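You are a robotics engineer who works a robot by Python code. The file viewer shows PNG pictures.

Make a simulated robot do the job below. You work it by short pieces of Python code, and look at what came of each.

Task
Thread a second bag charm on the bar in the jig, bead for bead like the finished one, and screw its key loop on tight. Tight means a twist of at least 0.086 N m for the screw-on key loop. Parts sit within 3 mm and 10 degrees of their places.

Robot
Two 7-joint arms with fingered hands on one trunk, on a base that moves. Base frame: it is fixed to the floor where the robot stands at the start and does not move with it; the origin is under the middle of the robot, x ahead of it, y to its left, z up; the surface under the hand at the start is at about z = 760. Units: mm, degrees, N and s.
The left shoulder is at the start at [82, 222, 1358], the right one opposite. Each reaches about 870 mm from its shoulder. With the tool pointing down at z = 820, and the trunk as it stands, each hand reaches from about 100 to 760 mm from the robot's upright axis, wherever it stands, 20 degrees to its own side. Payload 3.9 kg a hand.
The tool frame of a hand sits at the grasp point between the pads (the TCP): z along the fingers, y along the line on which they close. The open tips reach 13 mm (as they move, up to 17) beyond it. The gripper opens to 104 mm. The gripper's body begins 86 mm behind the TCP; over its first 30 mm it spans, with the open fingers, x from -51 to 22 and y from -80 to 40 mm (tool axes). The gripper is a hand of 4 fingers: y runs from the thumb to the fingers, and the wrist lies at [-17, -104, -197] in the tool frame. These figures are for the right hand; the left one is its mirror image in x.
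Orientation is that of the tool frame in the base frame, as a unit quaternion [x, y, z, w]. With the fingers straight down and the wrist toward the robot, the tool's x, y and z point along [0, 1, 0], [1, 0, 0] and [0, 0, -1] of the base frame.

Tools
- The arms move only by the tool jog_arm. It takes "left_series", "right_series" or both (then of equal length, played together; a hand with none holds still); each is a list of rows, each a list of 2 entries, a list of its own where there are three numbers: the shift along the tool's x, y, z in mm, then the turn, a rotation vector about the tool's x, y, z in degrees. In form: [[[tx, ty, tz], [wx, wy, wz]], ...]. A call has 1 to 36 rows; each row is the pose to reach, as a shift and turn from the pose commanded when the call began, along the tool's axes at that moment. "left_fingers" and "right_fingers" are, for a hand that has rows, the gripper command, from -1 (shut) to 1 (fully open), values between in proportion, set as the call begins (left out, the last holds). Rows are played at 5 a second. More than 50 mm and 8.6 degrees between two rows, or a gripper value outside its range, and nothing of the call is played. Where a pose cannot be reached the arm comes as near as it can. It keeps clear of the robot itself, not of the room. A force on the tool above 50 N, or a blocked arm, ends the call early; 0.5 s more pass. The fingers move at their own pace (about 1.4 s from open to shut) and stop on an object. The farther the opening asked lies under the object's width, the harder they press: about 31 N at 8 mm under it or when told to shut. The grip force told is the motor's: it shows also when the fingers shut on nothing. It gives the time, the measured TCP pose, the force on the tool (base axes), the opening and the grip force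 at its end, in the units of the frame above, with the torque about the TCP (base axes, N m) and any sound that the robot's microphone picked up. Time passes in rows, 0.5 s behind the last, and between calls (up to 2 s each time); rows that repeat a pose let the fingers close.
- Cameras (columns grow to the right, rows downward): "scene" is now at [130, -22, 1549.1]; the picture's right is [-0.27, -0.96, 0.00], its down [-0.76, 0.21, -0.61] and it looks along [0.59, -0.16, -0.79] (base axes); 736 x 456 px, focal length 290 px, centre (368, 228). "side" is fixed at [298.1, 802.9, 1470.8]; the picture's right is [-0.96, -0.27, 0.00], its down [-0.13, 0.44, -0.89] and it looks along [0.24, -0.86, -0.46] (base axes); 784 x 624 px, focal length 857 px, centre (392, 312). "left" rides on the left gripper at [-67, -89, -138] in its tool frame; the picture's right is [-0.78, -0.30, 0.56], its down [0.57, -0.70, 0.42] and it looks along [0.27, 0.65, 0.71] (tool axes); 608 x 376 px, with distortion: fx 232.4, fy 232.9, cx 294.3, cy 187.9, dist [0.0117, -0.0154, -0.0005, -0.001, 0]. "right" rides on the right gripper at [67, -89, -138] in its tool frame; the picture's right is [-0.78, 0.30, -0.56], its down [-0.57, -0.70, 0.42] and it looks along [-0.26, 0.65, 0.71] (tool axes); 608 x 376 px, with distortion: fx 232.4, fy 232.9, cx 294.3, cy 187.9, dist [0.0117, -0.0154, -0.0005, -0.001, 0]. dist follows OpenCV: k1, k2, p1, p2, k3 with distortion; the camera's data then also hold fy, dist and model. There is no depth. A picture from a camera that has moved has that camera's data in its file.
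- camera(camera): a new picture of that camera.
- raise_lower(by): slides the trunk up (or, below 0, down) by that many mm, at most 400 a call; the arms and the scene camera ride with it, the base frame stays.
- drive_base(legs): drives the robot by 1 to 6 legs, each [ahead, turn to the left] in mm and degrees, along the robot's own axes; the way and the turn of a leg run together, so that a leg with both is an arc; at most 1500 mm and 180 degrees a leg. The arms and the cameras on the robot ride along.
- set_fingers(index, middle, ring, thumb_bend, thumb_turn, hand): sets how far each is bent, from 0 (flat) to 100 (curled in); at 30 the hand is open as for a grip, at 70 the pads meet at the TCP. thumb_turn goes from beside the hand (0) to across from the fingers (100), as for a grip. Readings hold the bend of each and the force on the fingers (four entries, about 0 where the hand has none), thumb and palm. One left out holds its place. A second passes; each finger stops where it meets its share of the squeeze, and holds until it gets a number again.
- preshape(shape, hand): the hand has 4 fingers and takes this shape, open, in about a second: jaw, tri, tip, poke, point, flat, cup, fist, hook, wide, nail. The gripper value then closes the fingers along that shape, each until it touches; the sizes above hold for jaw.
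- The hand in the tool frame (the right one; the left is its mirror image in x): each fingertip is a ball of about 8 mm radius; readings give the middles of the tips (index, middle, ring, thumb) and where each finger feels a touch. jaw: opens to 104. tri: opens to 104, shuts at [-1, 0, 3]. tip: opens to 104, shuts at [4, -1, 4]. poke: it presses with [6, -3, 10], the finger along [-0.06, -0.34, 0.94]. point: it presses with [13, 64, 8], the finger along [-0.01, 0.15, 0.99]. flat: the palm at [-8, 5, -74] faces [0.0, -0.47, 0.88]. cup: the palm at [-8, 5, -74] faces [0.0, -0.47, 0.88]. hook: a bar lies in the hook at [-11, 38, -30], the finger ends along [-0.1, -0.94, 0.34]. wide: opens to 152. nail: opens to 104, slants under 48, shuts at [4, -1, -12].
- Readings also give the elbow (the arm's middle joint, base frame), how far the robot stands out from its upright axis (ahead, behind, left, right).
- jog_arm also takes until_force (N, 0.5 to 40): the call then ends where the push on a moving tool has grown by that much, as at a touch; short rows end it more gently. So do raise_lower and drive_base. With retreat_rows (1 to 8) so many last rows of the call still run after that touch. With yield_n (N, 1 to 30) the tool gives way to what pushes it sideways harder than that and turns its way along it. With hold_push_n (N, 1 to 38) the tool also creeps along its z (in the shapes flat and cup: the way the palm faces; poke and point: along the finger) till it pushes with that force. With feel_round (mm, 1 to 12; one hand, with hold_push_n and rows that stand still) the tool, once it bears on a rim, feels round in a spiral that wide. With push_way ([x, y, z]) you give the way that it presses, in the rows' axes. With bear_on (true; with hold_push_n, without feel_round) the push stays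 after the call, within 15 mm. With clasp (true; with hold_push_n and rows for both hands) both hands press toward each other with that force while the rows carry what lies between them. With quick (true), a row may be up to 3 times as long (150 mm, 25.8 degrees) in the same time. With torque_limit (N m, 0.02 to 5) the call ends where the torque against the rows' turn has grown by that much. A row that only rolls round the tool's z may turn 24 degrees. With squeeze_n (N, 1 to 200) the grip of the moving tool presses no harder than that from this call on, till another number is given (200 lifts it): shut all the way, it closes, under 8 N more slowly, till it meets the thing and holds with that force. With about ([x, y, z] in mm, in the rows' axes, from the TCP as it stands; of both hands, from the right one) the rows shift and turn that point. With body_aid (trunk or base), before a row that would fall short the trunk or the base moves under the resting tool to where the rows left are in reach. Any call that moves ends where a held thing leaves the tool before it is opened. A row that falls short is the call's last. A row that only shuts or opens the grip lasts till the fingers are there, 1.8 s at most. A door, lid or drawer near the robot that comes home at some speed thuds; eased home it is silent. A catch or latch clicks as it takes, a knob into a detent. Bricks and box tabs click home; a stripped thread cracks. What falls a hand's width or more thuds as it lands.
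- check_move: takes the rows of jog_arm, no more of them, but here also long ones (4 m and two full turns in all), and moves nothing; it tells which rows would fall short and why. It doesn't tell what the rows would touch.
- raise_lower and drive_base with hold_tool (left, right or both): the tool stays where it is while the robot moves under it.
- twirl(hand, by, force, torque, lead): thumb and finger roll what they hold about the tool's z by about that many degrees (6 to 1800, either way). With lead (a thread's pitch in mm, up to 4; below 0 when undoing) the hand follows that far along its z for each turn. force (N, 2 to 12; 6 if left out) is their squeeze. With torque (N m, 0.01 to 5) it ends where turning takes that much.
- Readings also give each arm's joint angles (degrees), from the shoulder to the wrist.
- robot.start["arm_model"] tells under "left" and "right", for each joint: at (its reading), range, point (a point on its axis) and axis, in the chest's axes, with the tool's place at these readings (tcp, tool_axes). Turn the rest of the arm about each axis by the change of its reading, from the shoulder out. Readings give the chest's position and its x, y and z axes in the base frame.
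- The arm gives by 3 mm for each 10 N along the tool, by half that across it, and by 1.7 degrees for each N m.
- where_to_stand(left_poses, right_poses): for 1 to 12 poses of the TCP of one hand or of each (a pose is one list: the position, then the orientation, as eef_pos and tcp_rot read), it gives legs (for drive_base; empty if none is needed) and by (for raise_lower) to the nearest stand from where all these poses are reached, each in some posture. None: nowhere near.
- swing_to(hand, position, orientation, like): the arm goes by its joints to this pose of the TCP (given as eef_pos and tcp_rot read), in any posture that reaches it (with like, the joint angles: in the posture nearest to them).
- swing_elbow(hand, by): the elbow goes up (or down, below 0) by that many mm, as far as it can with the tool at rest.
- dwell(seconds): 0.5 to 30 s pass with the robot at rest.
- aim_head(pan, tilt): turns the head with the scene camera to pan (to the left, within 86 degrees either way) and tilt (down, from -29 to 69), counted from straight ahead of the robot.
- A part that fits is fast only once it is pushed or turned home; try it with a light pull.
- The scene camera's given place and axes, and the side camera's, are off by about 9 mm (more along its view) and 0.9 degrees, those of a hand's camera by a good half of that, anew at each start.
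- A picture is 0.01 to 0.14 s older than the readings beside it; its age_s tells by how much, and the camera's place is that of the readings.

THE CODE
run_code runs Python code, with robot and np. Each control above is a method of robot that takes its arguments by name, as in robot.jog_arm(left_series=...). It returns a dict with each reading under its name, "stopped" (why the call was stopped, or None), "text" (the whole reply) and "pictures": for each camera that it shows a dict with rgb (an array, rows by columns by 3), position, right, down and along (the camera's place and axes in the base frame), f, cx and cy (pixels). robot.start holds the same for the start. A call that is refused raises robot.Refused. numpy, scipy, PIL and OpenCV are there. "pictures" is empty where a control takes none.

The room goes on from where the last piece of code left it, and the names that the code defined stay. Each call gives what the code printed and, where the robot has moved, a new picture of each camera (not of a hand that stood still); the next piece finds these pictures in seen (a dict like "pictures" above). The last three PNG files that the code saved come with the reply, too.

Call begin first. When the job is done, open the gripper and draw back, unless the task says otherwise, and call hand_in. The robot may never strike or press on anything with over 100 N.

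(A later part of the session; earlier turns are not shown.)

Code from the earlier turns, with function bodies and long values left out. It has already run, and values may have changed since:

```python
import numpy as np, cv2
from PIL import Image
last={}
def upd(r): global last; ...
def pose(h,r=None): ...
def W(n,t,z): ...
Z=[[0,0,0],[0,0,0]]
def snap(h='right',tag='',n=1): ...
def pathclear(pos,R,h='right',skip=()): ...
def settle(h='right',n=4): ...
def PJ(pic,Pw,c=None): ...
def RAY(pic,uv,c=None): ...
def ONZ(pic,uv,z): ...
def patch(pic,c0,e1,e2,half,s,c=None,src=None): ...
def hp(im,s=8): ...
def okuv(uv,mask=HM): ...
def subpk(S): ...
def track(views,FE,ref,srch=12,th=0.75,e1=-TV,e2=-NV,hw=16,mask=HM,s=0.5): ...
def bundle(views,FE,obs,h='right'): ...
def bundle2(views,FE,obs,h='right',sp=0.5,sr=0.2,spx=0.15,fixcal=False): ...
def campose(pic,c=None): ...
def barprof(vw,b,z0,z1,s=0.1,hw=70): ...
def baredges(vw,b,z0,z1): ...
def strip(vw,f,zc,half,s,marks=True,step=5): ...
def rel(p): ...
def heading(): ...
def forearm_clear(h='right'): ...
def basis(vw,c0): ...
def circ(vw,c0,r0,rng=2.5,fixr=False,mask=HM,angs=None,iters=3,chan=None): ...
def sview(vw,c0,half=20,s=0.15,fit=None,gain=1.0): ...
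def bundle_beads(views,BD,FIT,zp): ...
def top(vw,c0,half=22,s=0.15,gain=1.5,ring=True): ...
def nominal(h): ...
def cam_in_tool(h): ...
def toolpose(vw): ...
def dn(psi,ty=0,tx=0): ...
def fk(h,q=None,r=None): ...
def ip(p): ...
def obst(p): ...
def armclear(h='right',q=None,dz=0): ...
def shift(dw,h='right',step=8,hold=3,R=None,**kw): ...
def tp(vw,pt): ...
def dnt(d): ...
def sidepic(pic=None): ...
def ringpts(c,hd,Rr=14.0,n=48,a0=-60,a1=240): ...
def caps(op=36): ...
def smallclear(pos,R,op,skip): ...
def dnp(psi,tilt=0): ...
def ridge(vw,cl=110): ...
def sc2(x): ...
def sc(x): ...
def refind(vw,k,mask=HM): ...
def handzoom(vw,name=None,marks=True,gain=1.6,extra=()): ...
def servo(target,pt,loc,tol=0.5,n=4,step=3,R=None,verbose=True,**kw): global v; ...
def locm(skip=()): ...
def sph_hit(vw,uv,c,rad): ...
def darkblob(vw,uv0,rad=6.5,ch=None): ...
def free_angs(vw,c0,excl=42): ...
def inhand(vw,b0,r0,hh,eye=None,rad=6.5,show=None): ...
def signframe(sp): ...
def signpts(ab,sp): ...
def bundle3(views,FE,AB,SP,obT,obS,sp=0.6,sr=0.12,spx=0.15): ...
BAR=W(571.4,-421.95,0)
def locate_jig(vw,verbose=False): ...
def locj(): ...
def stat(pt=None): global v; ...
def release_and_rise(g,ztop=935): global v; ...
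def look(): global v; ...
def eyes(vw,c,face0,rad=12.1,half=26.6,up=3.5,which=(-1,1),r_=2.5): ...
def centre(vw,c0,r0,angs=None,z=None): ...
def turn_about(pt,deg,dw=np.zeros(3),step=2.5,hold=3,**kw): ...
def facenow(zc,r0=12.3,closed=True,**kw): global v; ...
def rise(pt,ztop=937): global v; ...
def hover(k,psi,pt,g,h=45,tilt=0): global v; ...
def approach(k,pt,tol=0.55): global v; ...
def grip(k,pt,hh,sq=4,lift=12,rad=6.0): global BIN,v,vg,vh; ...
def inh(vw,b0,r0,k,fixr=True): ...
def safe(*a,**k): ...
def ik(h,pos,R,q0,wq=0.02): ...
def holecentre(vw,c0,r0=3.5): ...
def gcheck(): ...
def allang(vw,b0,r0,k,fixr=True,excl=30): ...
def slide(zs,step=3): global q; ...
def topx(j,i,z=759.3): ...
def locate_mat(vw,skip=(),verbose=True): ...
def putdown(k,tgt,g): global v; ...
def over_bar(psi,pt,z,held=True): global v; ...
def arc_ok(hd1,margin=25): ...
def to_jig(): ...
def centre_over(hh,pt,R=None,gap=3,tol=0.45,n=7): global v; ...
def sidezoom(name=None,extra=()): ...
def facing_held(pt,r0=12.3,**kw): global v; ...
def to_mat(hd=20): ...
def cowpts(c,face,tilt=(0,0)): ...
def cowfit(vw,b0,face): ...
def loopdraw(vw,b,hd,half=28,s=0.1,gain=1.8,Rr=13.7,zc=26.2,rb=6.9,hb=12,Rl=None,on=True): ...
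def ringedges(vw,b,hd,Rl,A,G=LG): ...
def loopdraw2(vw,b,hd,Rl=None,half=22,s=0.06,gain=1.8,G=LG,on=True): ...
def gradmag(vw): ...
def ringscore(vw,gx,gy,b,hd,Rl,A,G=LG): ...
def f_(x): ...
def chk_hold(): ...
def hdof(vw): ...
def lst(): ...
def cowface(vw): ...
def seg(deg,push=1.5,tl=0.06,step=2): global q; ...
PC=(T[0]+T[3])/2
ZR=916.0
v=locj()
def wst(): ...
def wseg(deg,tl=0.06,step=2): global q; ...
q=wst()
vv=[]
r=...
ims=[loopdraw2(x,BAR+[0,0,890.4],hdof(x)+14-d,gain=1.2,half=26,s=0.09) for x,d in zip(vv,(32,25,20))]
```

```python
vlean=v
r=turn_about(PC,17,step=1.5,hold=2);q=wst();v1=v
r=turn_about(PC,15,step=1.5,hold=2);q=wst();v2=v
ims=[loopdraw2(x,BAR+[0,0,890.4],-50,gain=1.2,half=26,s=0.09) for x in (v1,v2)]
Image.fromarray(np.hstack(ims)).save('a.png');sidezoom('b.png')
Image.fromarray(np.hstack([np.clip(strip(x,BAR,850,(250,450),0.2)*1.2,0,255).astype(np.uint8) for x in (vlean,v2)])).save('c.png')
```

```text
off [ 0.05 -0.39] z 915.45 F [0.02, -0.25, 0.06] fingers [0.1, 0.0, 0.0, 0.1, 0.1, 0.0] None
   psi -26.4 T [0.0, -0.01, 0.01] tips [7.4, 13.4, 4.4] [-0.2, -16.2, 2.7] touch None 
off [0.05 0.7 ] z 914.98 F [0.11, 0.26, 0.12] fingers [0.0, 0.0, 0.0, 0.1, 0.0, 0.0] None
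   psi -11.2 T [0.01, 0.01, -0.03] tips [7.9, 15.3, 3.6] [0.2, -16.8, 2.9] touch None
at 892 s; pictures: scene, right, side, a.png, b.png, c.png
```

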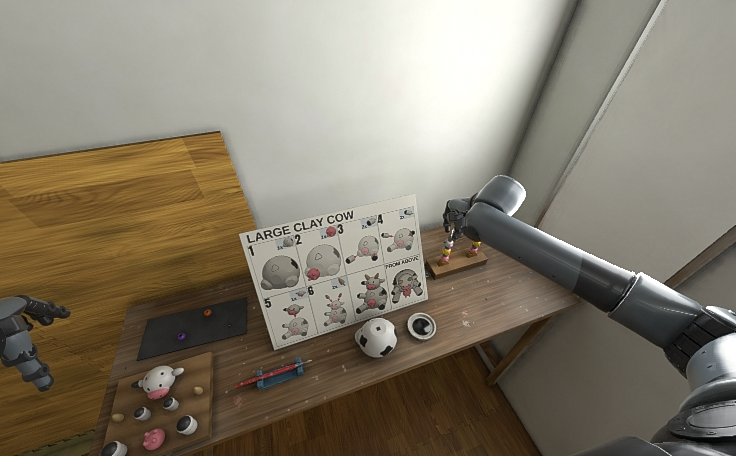

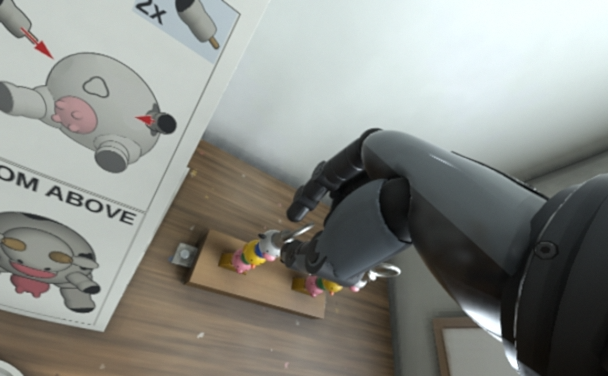

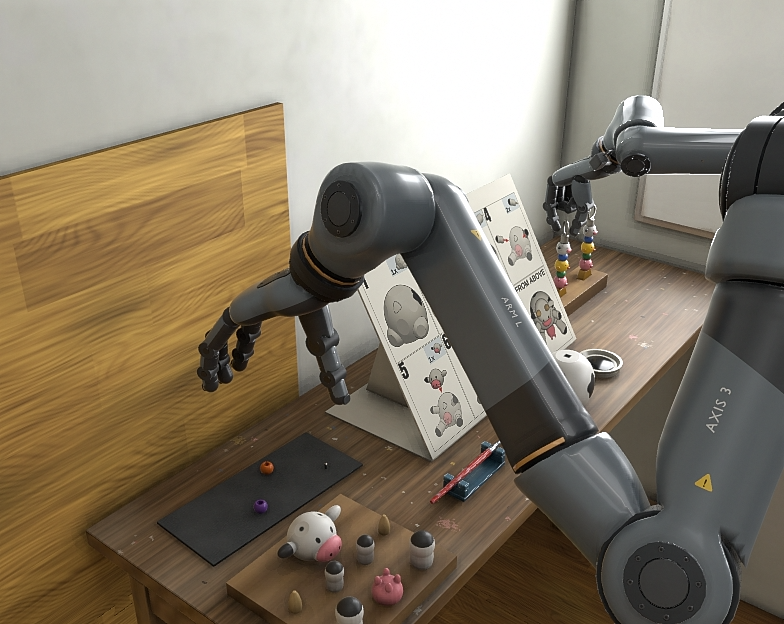

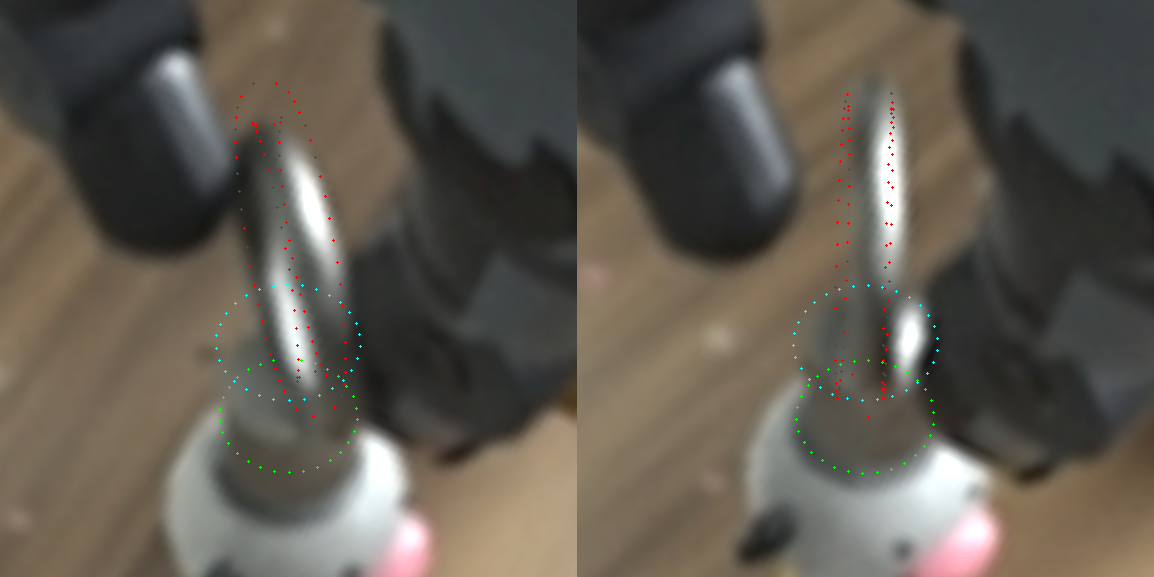

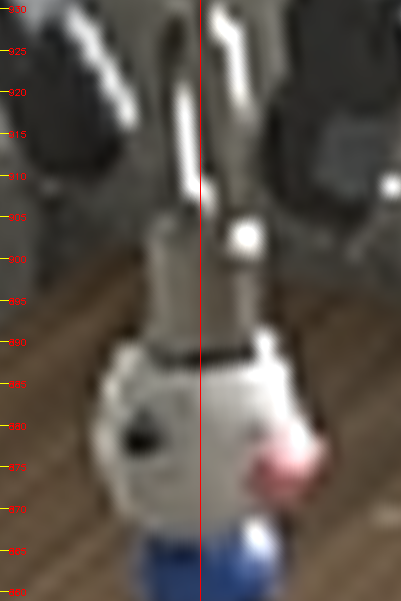

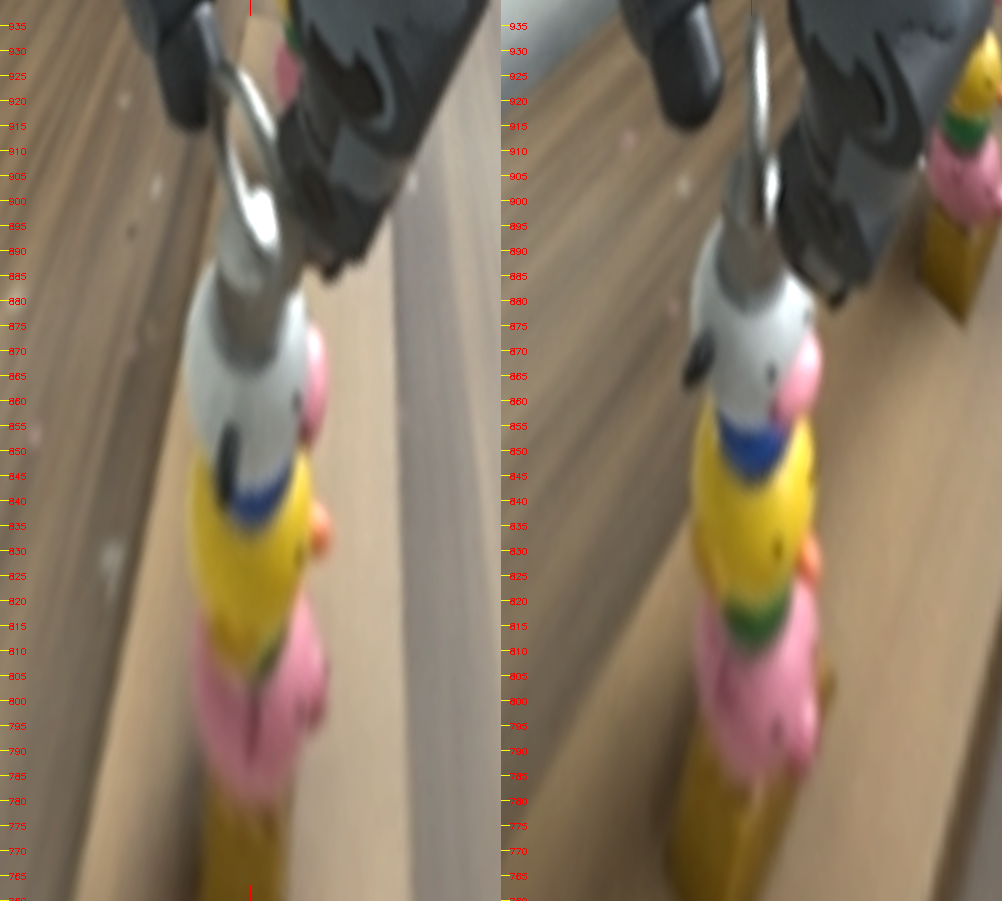

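```python
PL=np.array([-1.3,1.5,13.6])
rise(PC,958)
upd(robot.preshape(shape='tri',hand='right'))
upd(robot.jog_arm(right_series=[Z]*7,right_fingers=-0.4));print(last['right_opening'],last['right_fingertips'])
def tri_down(psi,alpha):
    global v,q
    R=dn(psi);safe(BAR+[0,0,945]-R.apply(PL),R,step=8,astep=4,hold=3,margin=8)
    v=locj();servo(BAR+[0,0,938],PL,locj,tol=0.6,n=1,step=3);va=v
    r=shift(BAR+[0,0,897]-tp(v,PL),step=3,until_force=1.5);v=locj();assert not r['stopped']
    tgt=BAR+[0,0,890.6]
    for i in range(8):
        e=tgt-tp(v,PL)
        if np.linalg.norm(e[:2])<0.55 and abs(e[2])<0.6: break
        r=shift(e*(0.9 if i==0 else 0.7),step=2,until_force=1.5);v=locj();print('  err',dnt(tp(v,PL)-tgt),last['right_finger forces']);assert not r['stopped']
    q=tp(v,PL)
    Image.fromarray(np.hstack([loopdraw2(x,BAR+[0,0,890.4],alpha,gain=1.2,half=26,s=0.08) for x in (va,v)])).save('a.png')
tri_down(48,130)
```

```text
risen [ -0.47  -0.13 959.51]
32.7 [[8.7, 23.8, 3.6], [-10.7, 23.0, 3.7], [-30.1, -6.9, -54.3], [0.4, -23.9, 1.9]]
  servo err [ 1.02  0.13 -1.23]
  err [0.03 1.   0.21] [0.0, 0.1, 0.0, 0.1, 0.0, 0.0]
  err [-0.27 -0.06  1.03] [0.0, 0.1, 0.0, 0.0, 0.0, 0.0]
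  err [-0.09 -0.01 -0.09] [0.0, 0.0, 0.0, 0.1, 0.0, 0.1]
at 911 s; pictures: scene, right, side, a.png
```

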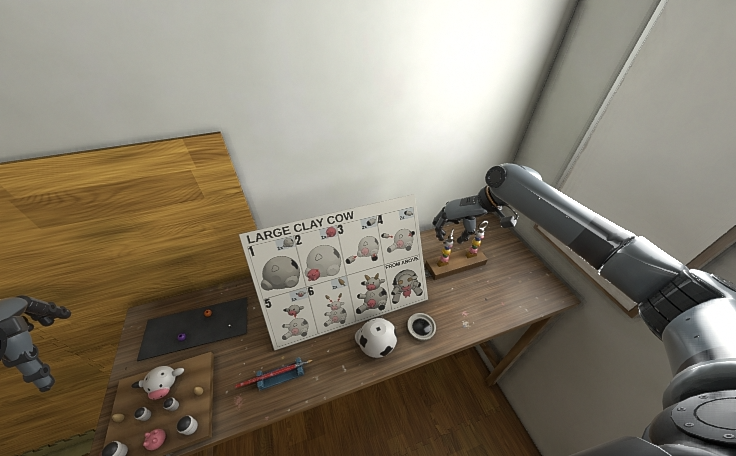

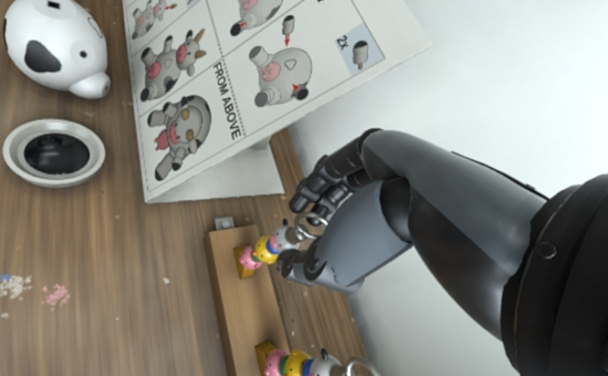

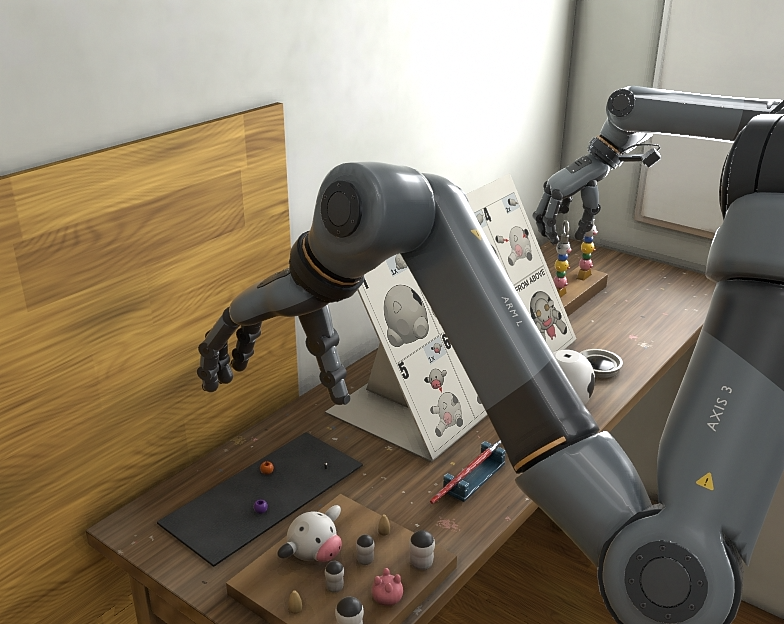

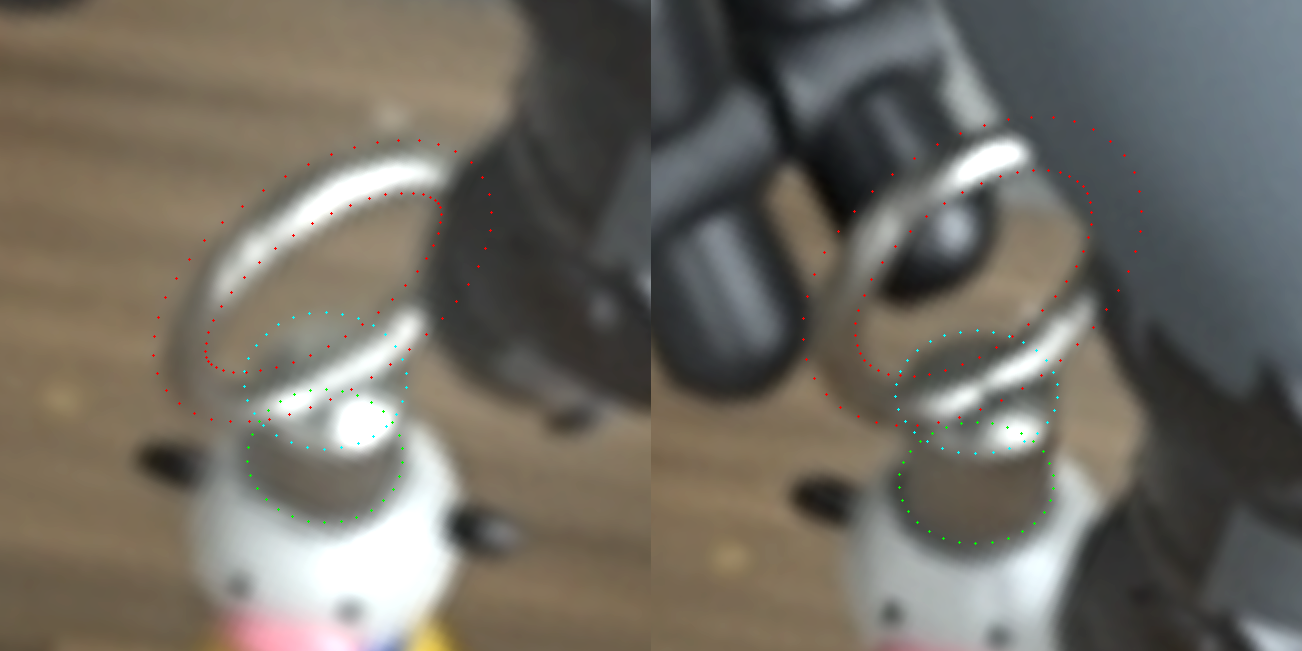

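```python
def tq(n=6):
    T=[];F=[]
    for i in range(n):
        r=upd(robot.dwell(seconds=0.5));T.append(r['right_wrist_torque']);F.append(r['right_mean force'])
    T=np.array(T);F=np.mean(F,0);p,R=pose('right');a=R.apply(PL)/1000
    tz=T.mean(0)[2]-(a[0]*F[1]-a[1]*F[0])
    print('   Tz',round(tz,4),'+-',round(T[:,2].std(ddof=1)/np.sqrt(n),4),'Txy',T.mean(0)[:2].round(3),'F',F.round(2));return tz
tz0=tq(8)
r=upd(robot.jog_arm(right_series=[Z]*10,right_fingers=-1,squeeze_n=8));q=lst();print(last['right_fingertips'])
vv=[v]
for i in range(3):
    r=seg(-20);vv.append(v);tz=tq(4)
    if r['stopped'] or tz-tz0>0.05: break
ims=[loopdraw2(x,BAR+[0,0,890.4],hdof(x)+80,gain=1.2,half=32,s=0.1) for x in vv];ims+=[ims[-1]*0]*(4-len(ims))
Image.fromarray(np.vstack([np.hstack(ims[:2]),np.hstack(ims[2:])])).save('a.png')
```

```text
Tz -0.0068 +- 0.0084 Txy [-0.01  0.  ] F [0.2  0.23 0.  ]
off [ 0.13 -0.22] z 890.36 F [0.14, -0.12, -0.06] fingers [3.7, 6.1, 0.0, 0.0, 7.7, 0.0] None
   T [-0.01, -0.01, 0.0] touch [[3.1, 2.2, 2.4], [-7.6, 4.3, 3.7], None, [-1.9, -6.1, 2.1]] []
[[7.0, 6.3, 4.4], [-10.9, 8.7, 4.0], [-30.6, -5.4, -63.2], [0.3, -12.2, 2.1]]
off [-0.12 -0.03] z 888.96 F [0.55, 0.21, 1.11] fingers [3.7, 6.6, 0.0, 0.0, 7.8, 0.0] None
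   T [-0.02, -0.01, -0.01] touch [[2.0, 3.2, 2.6], [-8.3, 4.7, 3.6], None, [-1.1, -6.1, 2.5]] []
   psi 27.9 cow ([(183.9, 3.8), (163.8, 5.6)], 171) {'fin': 130, 'rwall': 136, 'sign': 173, 'bar': 185} 
   Tz -0.0081 +- 0.0025 Txy [-0.04  0.  ] F [0.25 0.19 2.09]
off [ 0.07 -0.24] z 888.95 F [0.61, 0.27, 0.97] fingers [2.4, 5.8, 0.0, 0.1, 6.0, 0.0] None
   T [0.0, -0.02, 0.03] touch [[2.4, 2.5, 2.9], [-8.5, 4.6, 4.3], None, [-2.1, -6.7, 2.3]] []
   psi 8.1 cow ([(189.8, 4.4), (198.3, 5.3)], 151) {'fin': 150, 'rwall': 163, 'sign': 170, 'bar': 185} 
   Tz 0.0093 +- 0.0091 Txy [-0.01 -0.02] F [0.38 0.09 0.42]
off [ 0.02 -0.14] z 888.52 F [0.21, 0.1, 1.08] fingers [2.5, 6.2, 0.1, 0.0, 6.4, 0.1] None
   T [0.0, -0.02, 0.02] touch [[1.8, 3.5, 3.2], [-7.8, 4.0, 3.3], None, [-1.7, -6.7, 1.4]] []
   psi -12.0 cow ([(172.9, 6.1), (173.3, 6.7)], 131) {'sign': 161, 'fin': 169, 'rwall': 176, 'bar': 182} 
   Tz 0.0197 +- 0.0071 Txy [-0.02 -0.02] F [0.13 0.1  1.44]
at 932 s; pictures: scene, right, side, a.png
```

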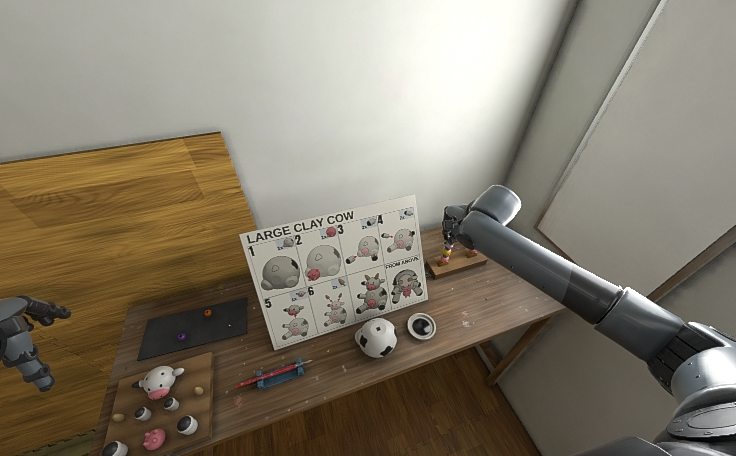

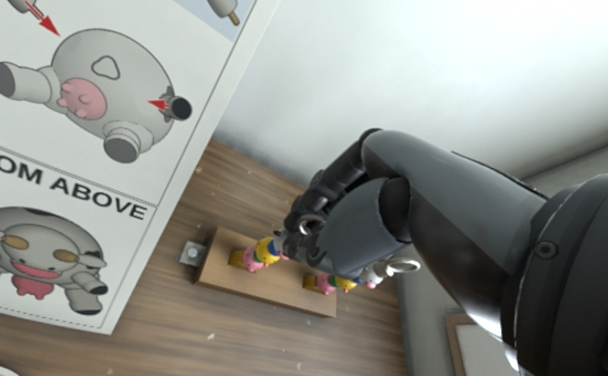

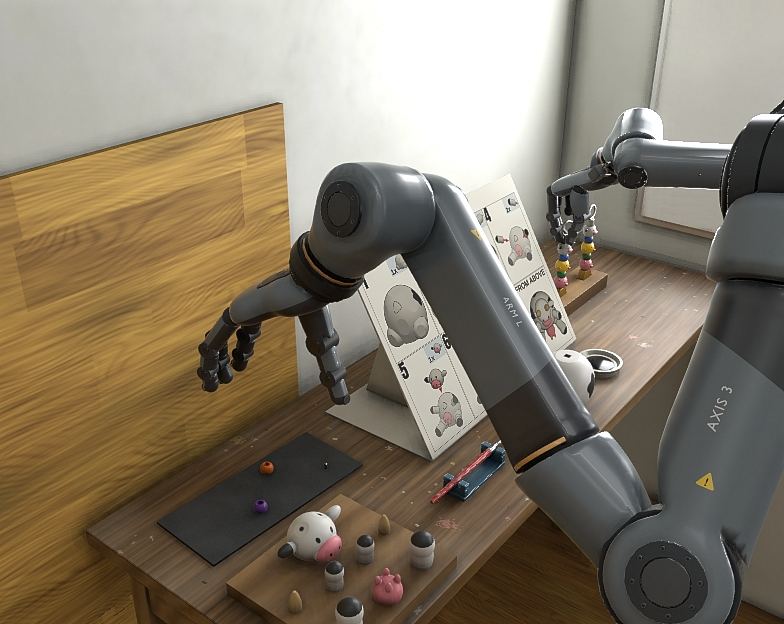

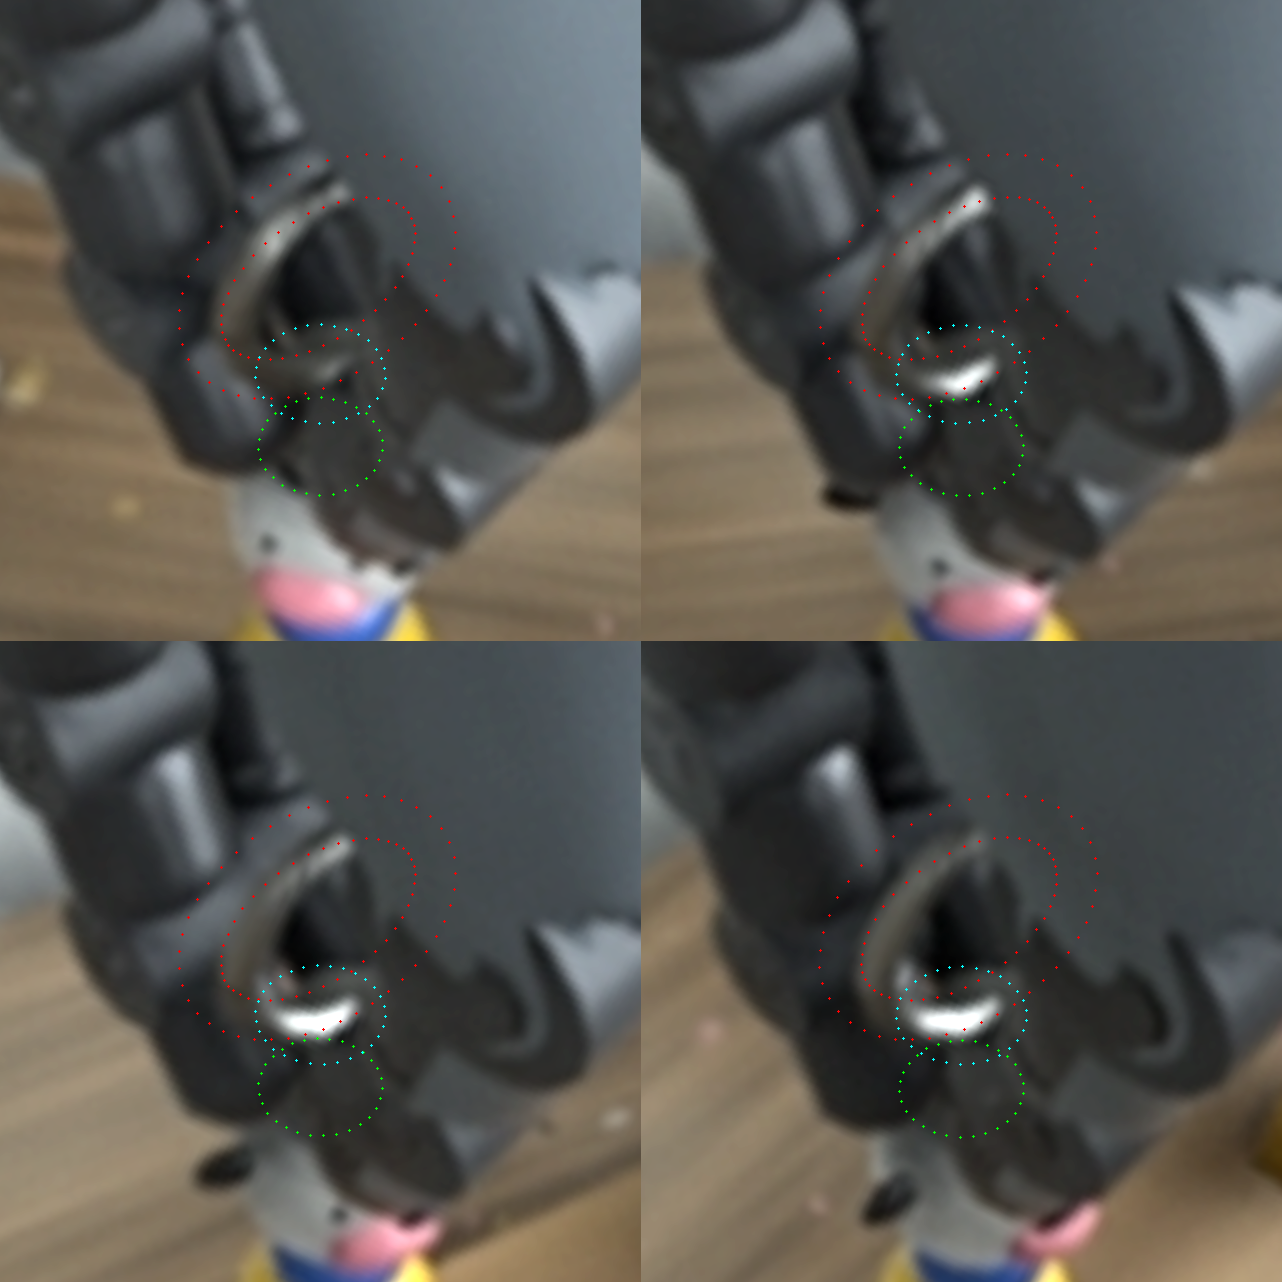

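```python
def barrel_in_hand(n=6):
    T=[]
    for i in range(n):
        r=upd(robot.dwell(seconds=0.5));t=r.get('right_touch')
        if t and all(t[j] is not None for j in (0,1,3)): T.append([t[0],t[1],t[3]])
    P=np.mean(T,0)[:,:2];A=2*(P[1:]-P[0]);b=(P[1:]**2).sum(1)-(P[0]**2).sum();c=np.linalg.solve(A,b)
    print('   barrel',c.round(2),'r',round(np.linalg.norm(P[0]-c),2),len(T));return c
PL0=np.array([-1.3,1.5,13.6])
PL=np.r_[barrel_in_hand(),13.6];q=tp(v,PL);print(dnt(q-BAR))
e=BAR-q;e[2]=0;shift(e*0.9,step=0.8);q=lst()
vv=[v]
for i in range(2):
    r=seg(-18,push=1.2);vv.append(v);tz=tq(4)
    if r['stopped'] or tz-tz0>0.05: break
ims=[loopdraw2(x,BAR+[0,0,890.4],hdof(x)+88,gain=1.2,half=32,s=0.12) for x in vv]
Image.fromarray(np.hstack(ims)).save('a.png')
```

```text
barrel [-3.59 -0.06] r 6.41 6
[ -1.97  -2.05 888.5 ]
off [-0.3  -1.24] z 888.48 F [-0.2, 0.2, 0.31] fingers [2.5, 6.2, 0.0, 0.0, 6.6, 0.0] None
   T [-0.02, -0.02, -0.01] touch [[1.6, 3.2, 2.9], [-8.6, 4.3, 3.9], None, [-1.0, -5.3, 2.0]] []
off [-0.08 -0.15] z 887.96 F [-0.25, -0.75, 1.27] fingers [2.1, 8.0, 0.0, 0.1, 6.6, 0.0] None
   T [-0.04, -0.01, 0.02] touch [[1.2, 3.1, 2.9], [-7.3, 5.6, 4.9], None, [-1.8, -6.6, 1.4]] []
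   psi -30.2 cow ([(179.5, 6.5), (157.3, 5.3)], 112) {'sign': 146, 'bar': 180, 'fin': 185, 'rwall': 194} 
   Tz 0.0032 +- 0.0096 Txy [-0.06 -0.  ] F [-0.36 -0.91  2.39]
off [-0.35 -0.85] z 888.52 F [-0.2, -0.2, 1.05] fingers [2.1, 8.4, 0.1, 0.0, 6.2, 0.0] None
   T [-0.06, 0.0, 0.01] touch [[1.6, 3.4, 2.6], [-8.5, 5.5, 5.6], None, [-1.5, -5.7, 1.6]] []
   psi -47.9 cow ([(208.3, 0.9), (146.6, 6.0)], 94) {'sign': 127, 'bar': 180, 'cow': 186, 'fin': 197} 
   Tz 0.0269 +- 0.0131 Txy [-0.05  0.01] F [-0.47 -0.35  1.88]
at 946 s; pictures: scene, right, side, a.png
```

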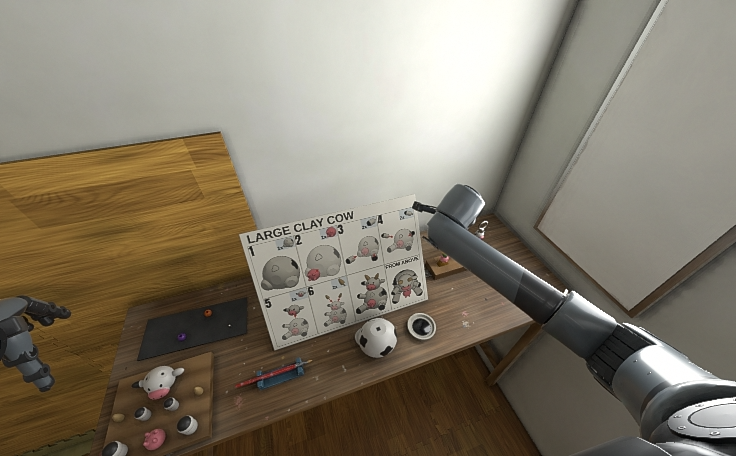

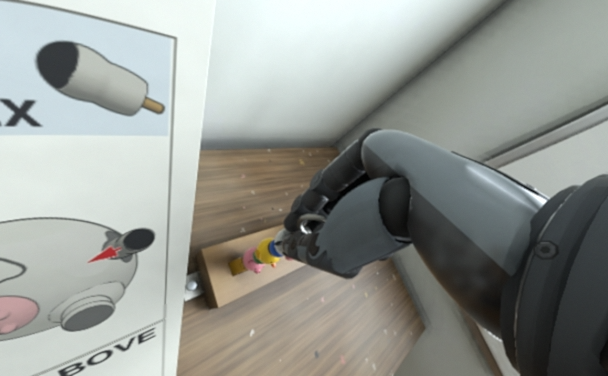

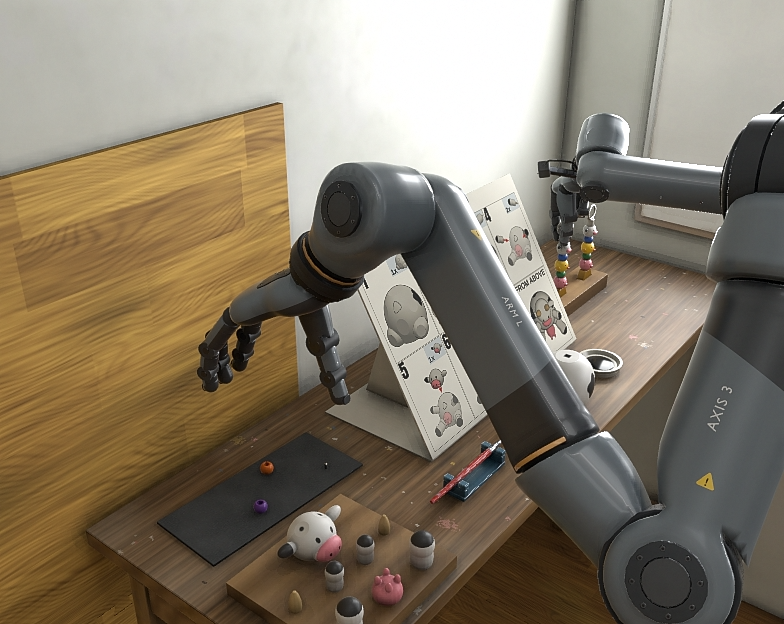

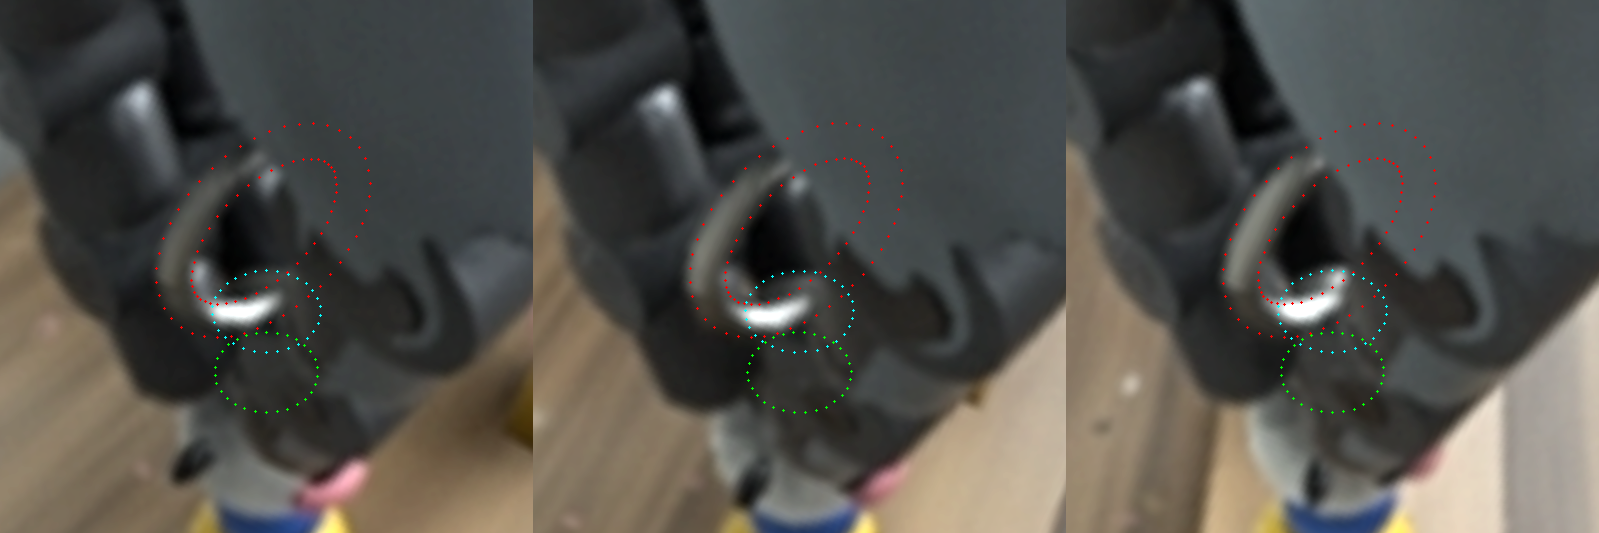

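```python
shift(np.array([0,0,0.8]),step=0.5);q=lst()
upd(robot.jog_arm(right_series=[Z]*6,right_fingers=-0.38));print(last['right_opening'],last['right_finger forces'])
v=locj();va=v
PL=PL0.copy()
rise(PL,945)
R=dn(-15);safe(BAR+[0,0,950]-R.apply(PL),R,step=8,astep=4,hold=0,margin=8)
R=dn(30);safe(BAR+W(0,-14,950)-R.apply(PL),R,step=8,astep=4,hold=4,margin=8)
v=locate_jig(snap('right','j',4))
Image.fromarray(np.hstack([loopdraw2(x,BAR+[0,0,890.4],40,gain=1.2,half=28,s=0.08) for x in (va,v)])).save('a.png');sidezoom('b.png')
p,f=centre(v,BAR+[0,0,879.8],12.3);print(dnt(p-BAR),f['r'],f['n'],eyes(v,p,180,half=25.1,r_=2.0),cowface(v))
```

```text
off [-0.34 -0.87] z 888.22 F [0.05, -0.34, -0.03] fingers [2.0, 6.9, 0.0, 0.0, 6.5, 0.1] None
   T [-0.02, 0.03, 0.01] touch [[1.7, 3.4, 2.4], [-8.1, 4.6, 4.3], None, [-1.7, -6.0, 2.5]] []
32.3 [0.1, 0.1, 0.0, 0.1, 0.1, 0.0]
risen [ -0.06  -0.39 945.08]
[ -2.92   0.3  879.8 ] 11.843779146211572 35 [(168.0, 5.6), (183.1, -0.6)] ([(165.5, 0.9), (170.8, 2.8)], 180)
at 959 s; pictures: scene, right, side, a.png, b.png
```

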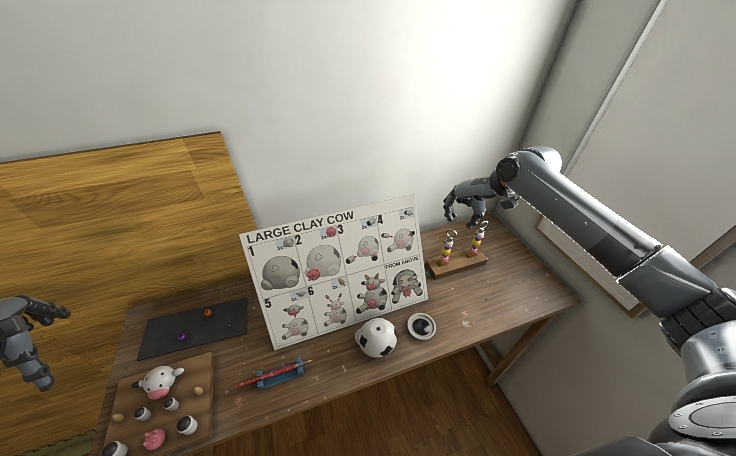

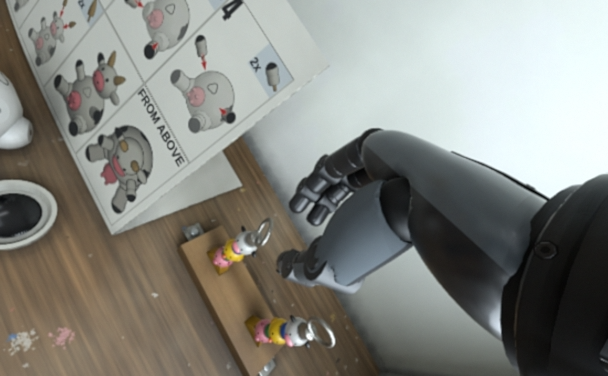

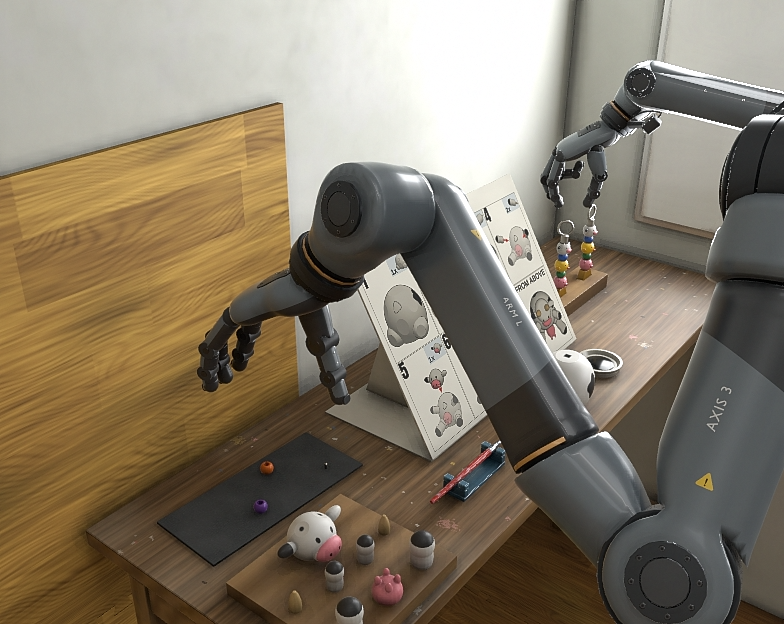

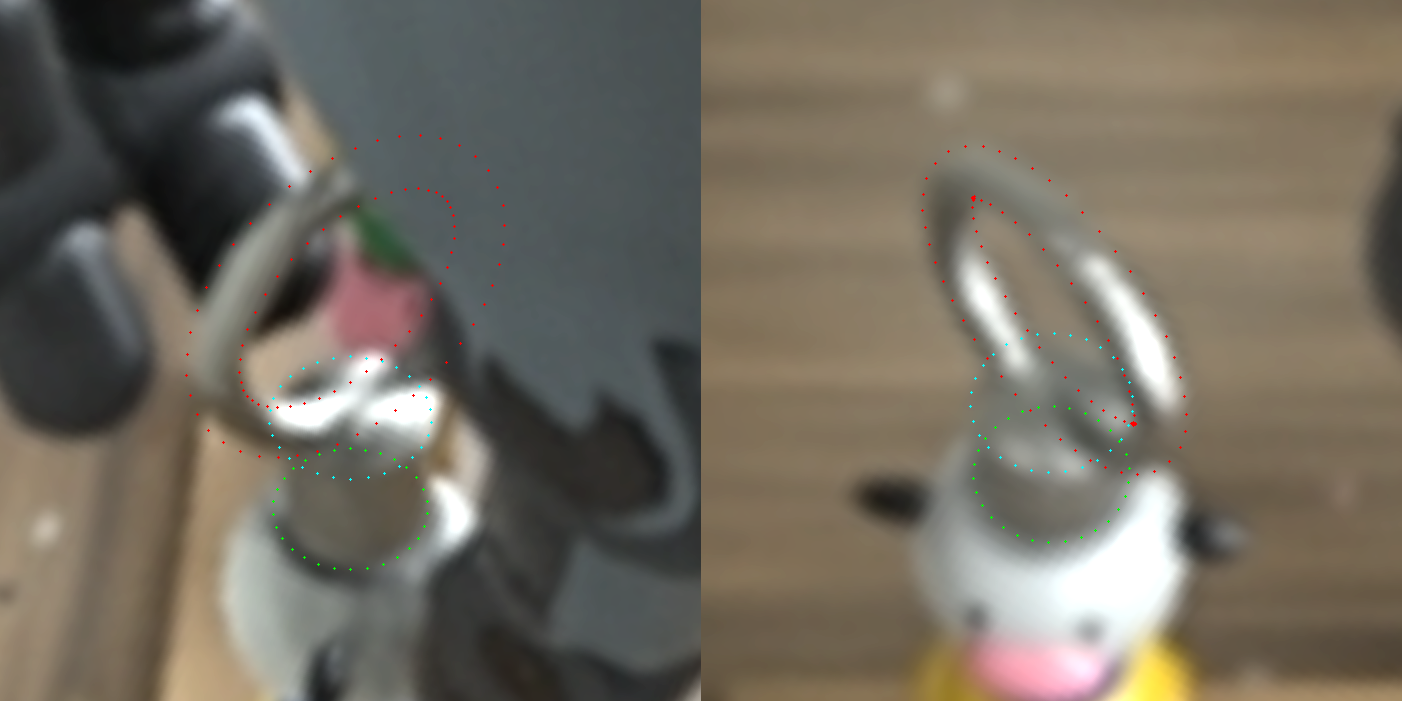

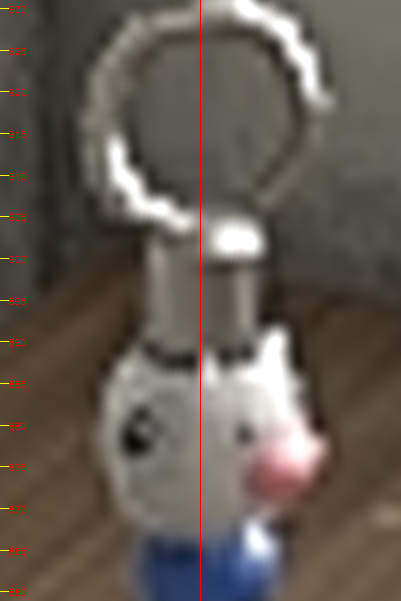

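```python
def wing(alpha,turn=78):
    global v,q,PC
    R=pose('right')[1];safe(BAR+[0,0,958]-R.apply(PL0),R,step=8,hold=0,margin=8)
    upd(robot.preshape(shape='tip',hand='right'))
    upd(robot.jog_arm(right_series=[Z]*9,right_fingers=-0.65))
    T=np.array(last['right_fingertips']);PC=(T[0]+T[3])/2;print(last['right_opening'],PC,np.linalg.norm(T[0]-T[3])/2)
    R=dn(alpha+38);safe(BAR+[0,0,952]-R.apply(PC),R,step=8,astep=4,hold=3,margin=8)
    v=locj();servo(BAR+[0,0,944],PC,locj,tol=0.7,n=3,step=3)
    r=shift(BAR+[0,0,ZR]-tp(v,PC),step=2.5,until_force=1.5);q=wst();vv=[v];assert not r['stopped']
    for d in (-turn*0.4,-turn*0.3,-turn*0.3):
        r=wseg(d,tl=0.05);vv.append(v);ff=last['right_finger forces']
        if r['stopped'] or max(ff)>1.8: break
    ims=[loopdraw2(x,BAR+[0,0,890.4],min(alpha,hdof(x)+14-34),gain=1.2,half=28,s=0.1) for x in vv];ims+=[ims[-1]*0]*(4-len(ims))
    Image.fromarray(np.vstack([np.hstack(ims[:2]),np.hstack(ims[2:])])).save('a.png')
wing(40,78)
```

```text
!! goto right err [ 1.85  2.33 -0.49] 0.09 None
18.2 [ 4.4  -0.9   3.95] 17.810179673433954
  servo err [ 0.52  0.32 -0.75]
  servo err [ 0.27 -0.66  0.16]
  servo err [-0.48 -0.32  1.05]
off [-0.72  1.63] z 915.52 F [0.28, 0.34, 0.1] fingers [0.0, 0.0, 0.0, 0.0, 0.0, 0.0] None
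   psi 77.5 T [0.02, 0.0, 0.01] tips [8.5, 16.4, 5.0] [0.3, -18.2, 2.9] touch None 
off [-0.52 -1.01] z 915.27 F [0.01, -0.11, -0.31] fingers [0.5, 0.1, 0.0, 0.0, 0.5, 0.0] None
   psi 46.5 T [0.01, 0.04, -0.02] tips [7.6, 11.3, 2.8] [0.4, -14.1, 1.9] touch [[0.9, 15.2, -2.8], None, None, [6.0, -9.6, 2.3]] 
off [-0.73 -0.56] z 915.93 F [-0.2, 0.04, 0.15] fingers [0.6, 0.1, 0.1, 0.0, 0.6, 0.1] None
   psi 23.0 T [-0.01, 0.0, 0.0] tips [8.3, 13.2, 3.8] [0.4, -16.4, 3.1] touch [[0.5, 15.4, -1.9], None, None, [3.4, -9.5, 3.2]] 
off [ 1.82 -0.23] z 915.6 F [-0.66, 0.62, 0.42] fingers [0.8, 0.1, 0.1, 0.0, 1.0, 0.1] None
   psi -0.0 T [-0.01, 0.03, 0.04] tips [7.5, 11.7, 3.9] [0.5, -17.1, 3.0] touch [[2.0, 15.7, -1.8], None, None, [1.6, -8.1, 2.2]]
at 983 s; pictures: scene, right, side, a.png
```

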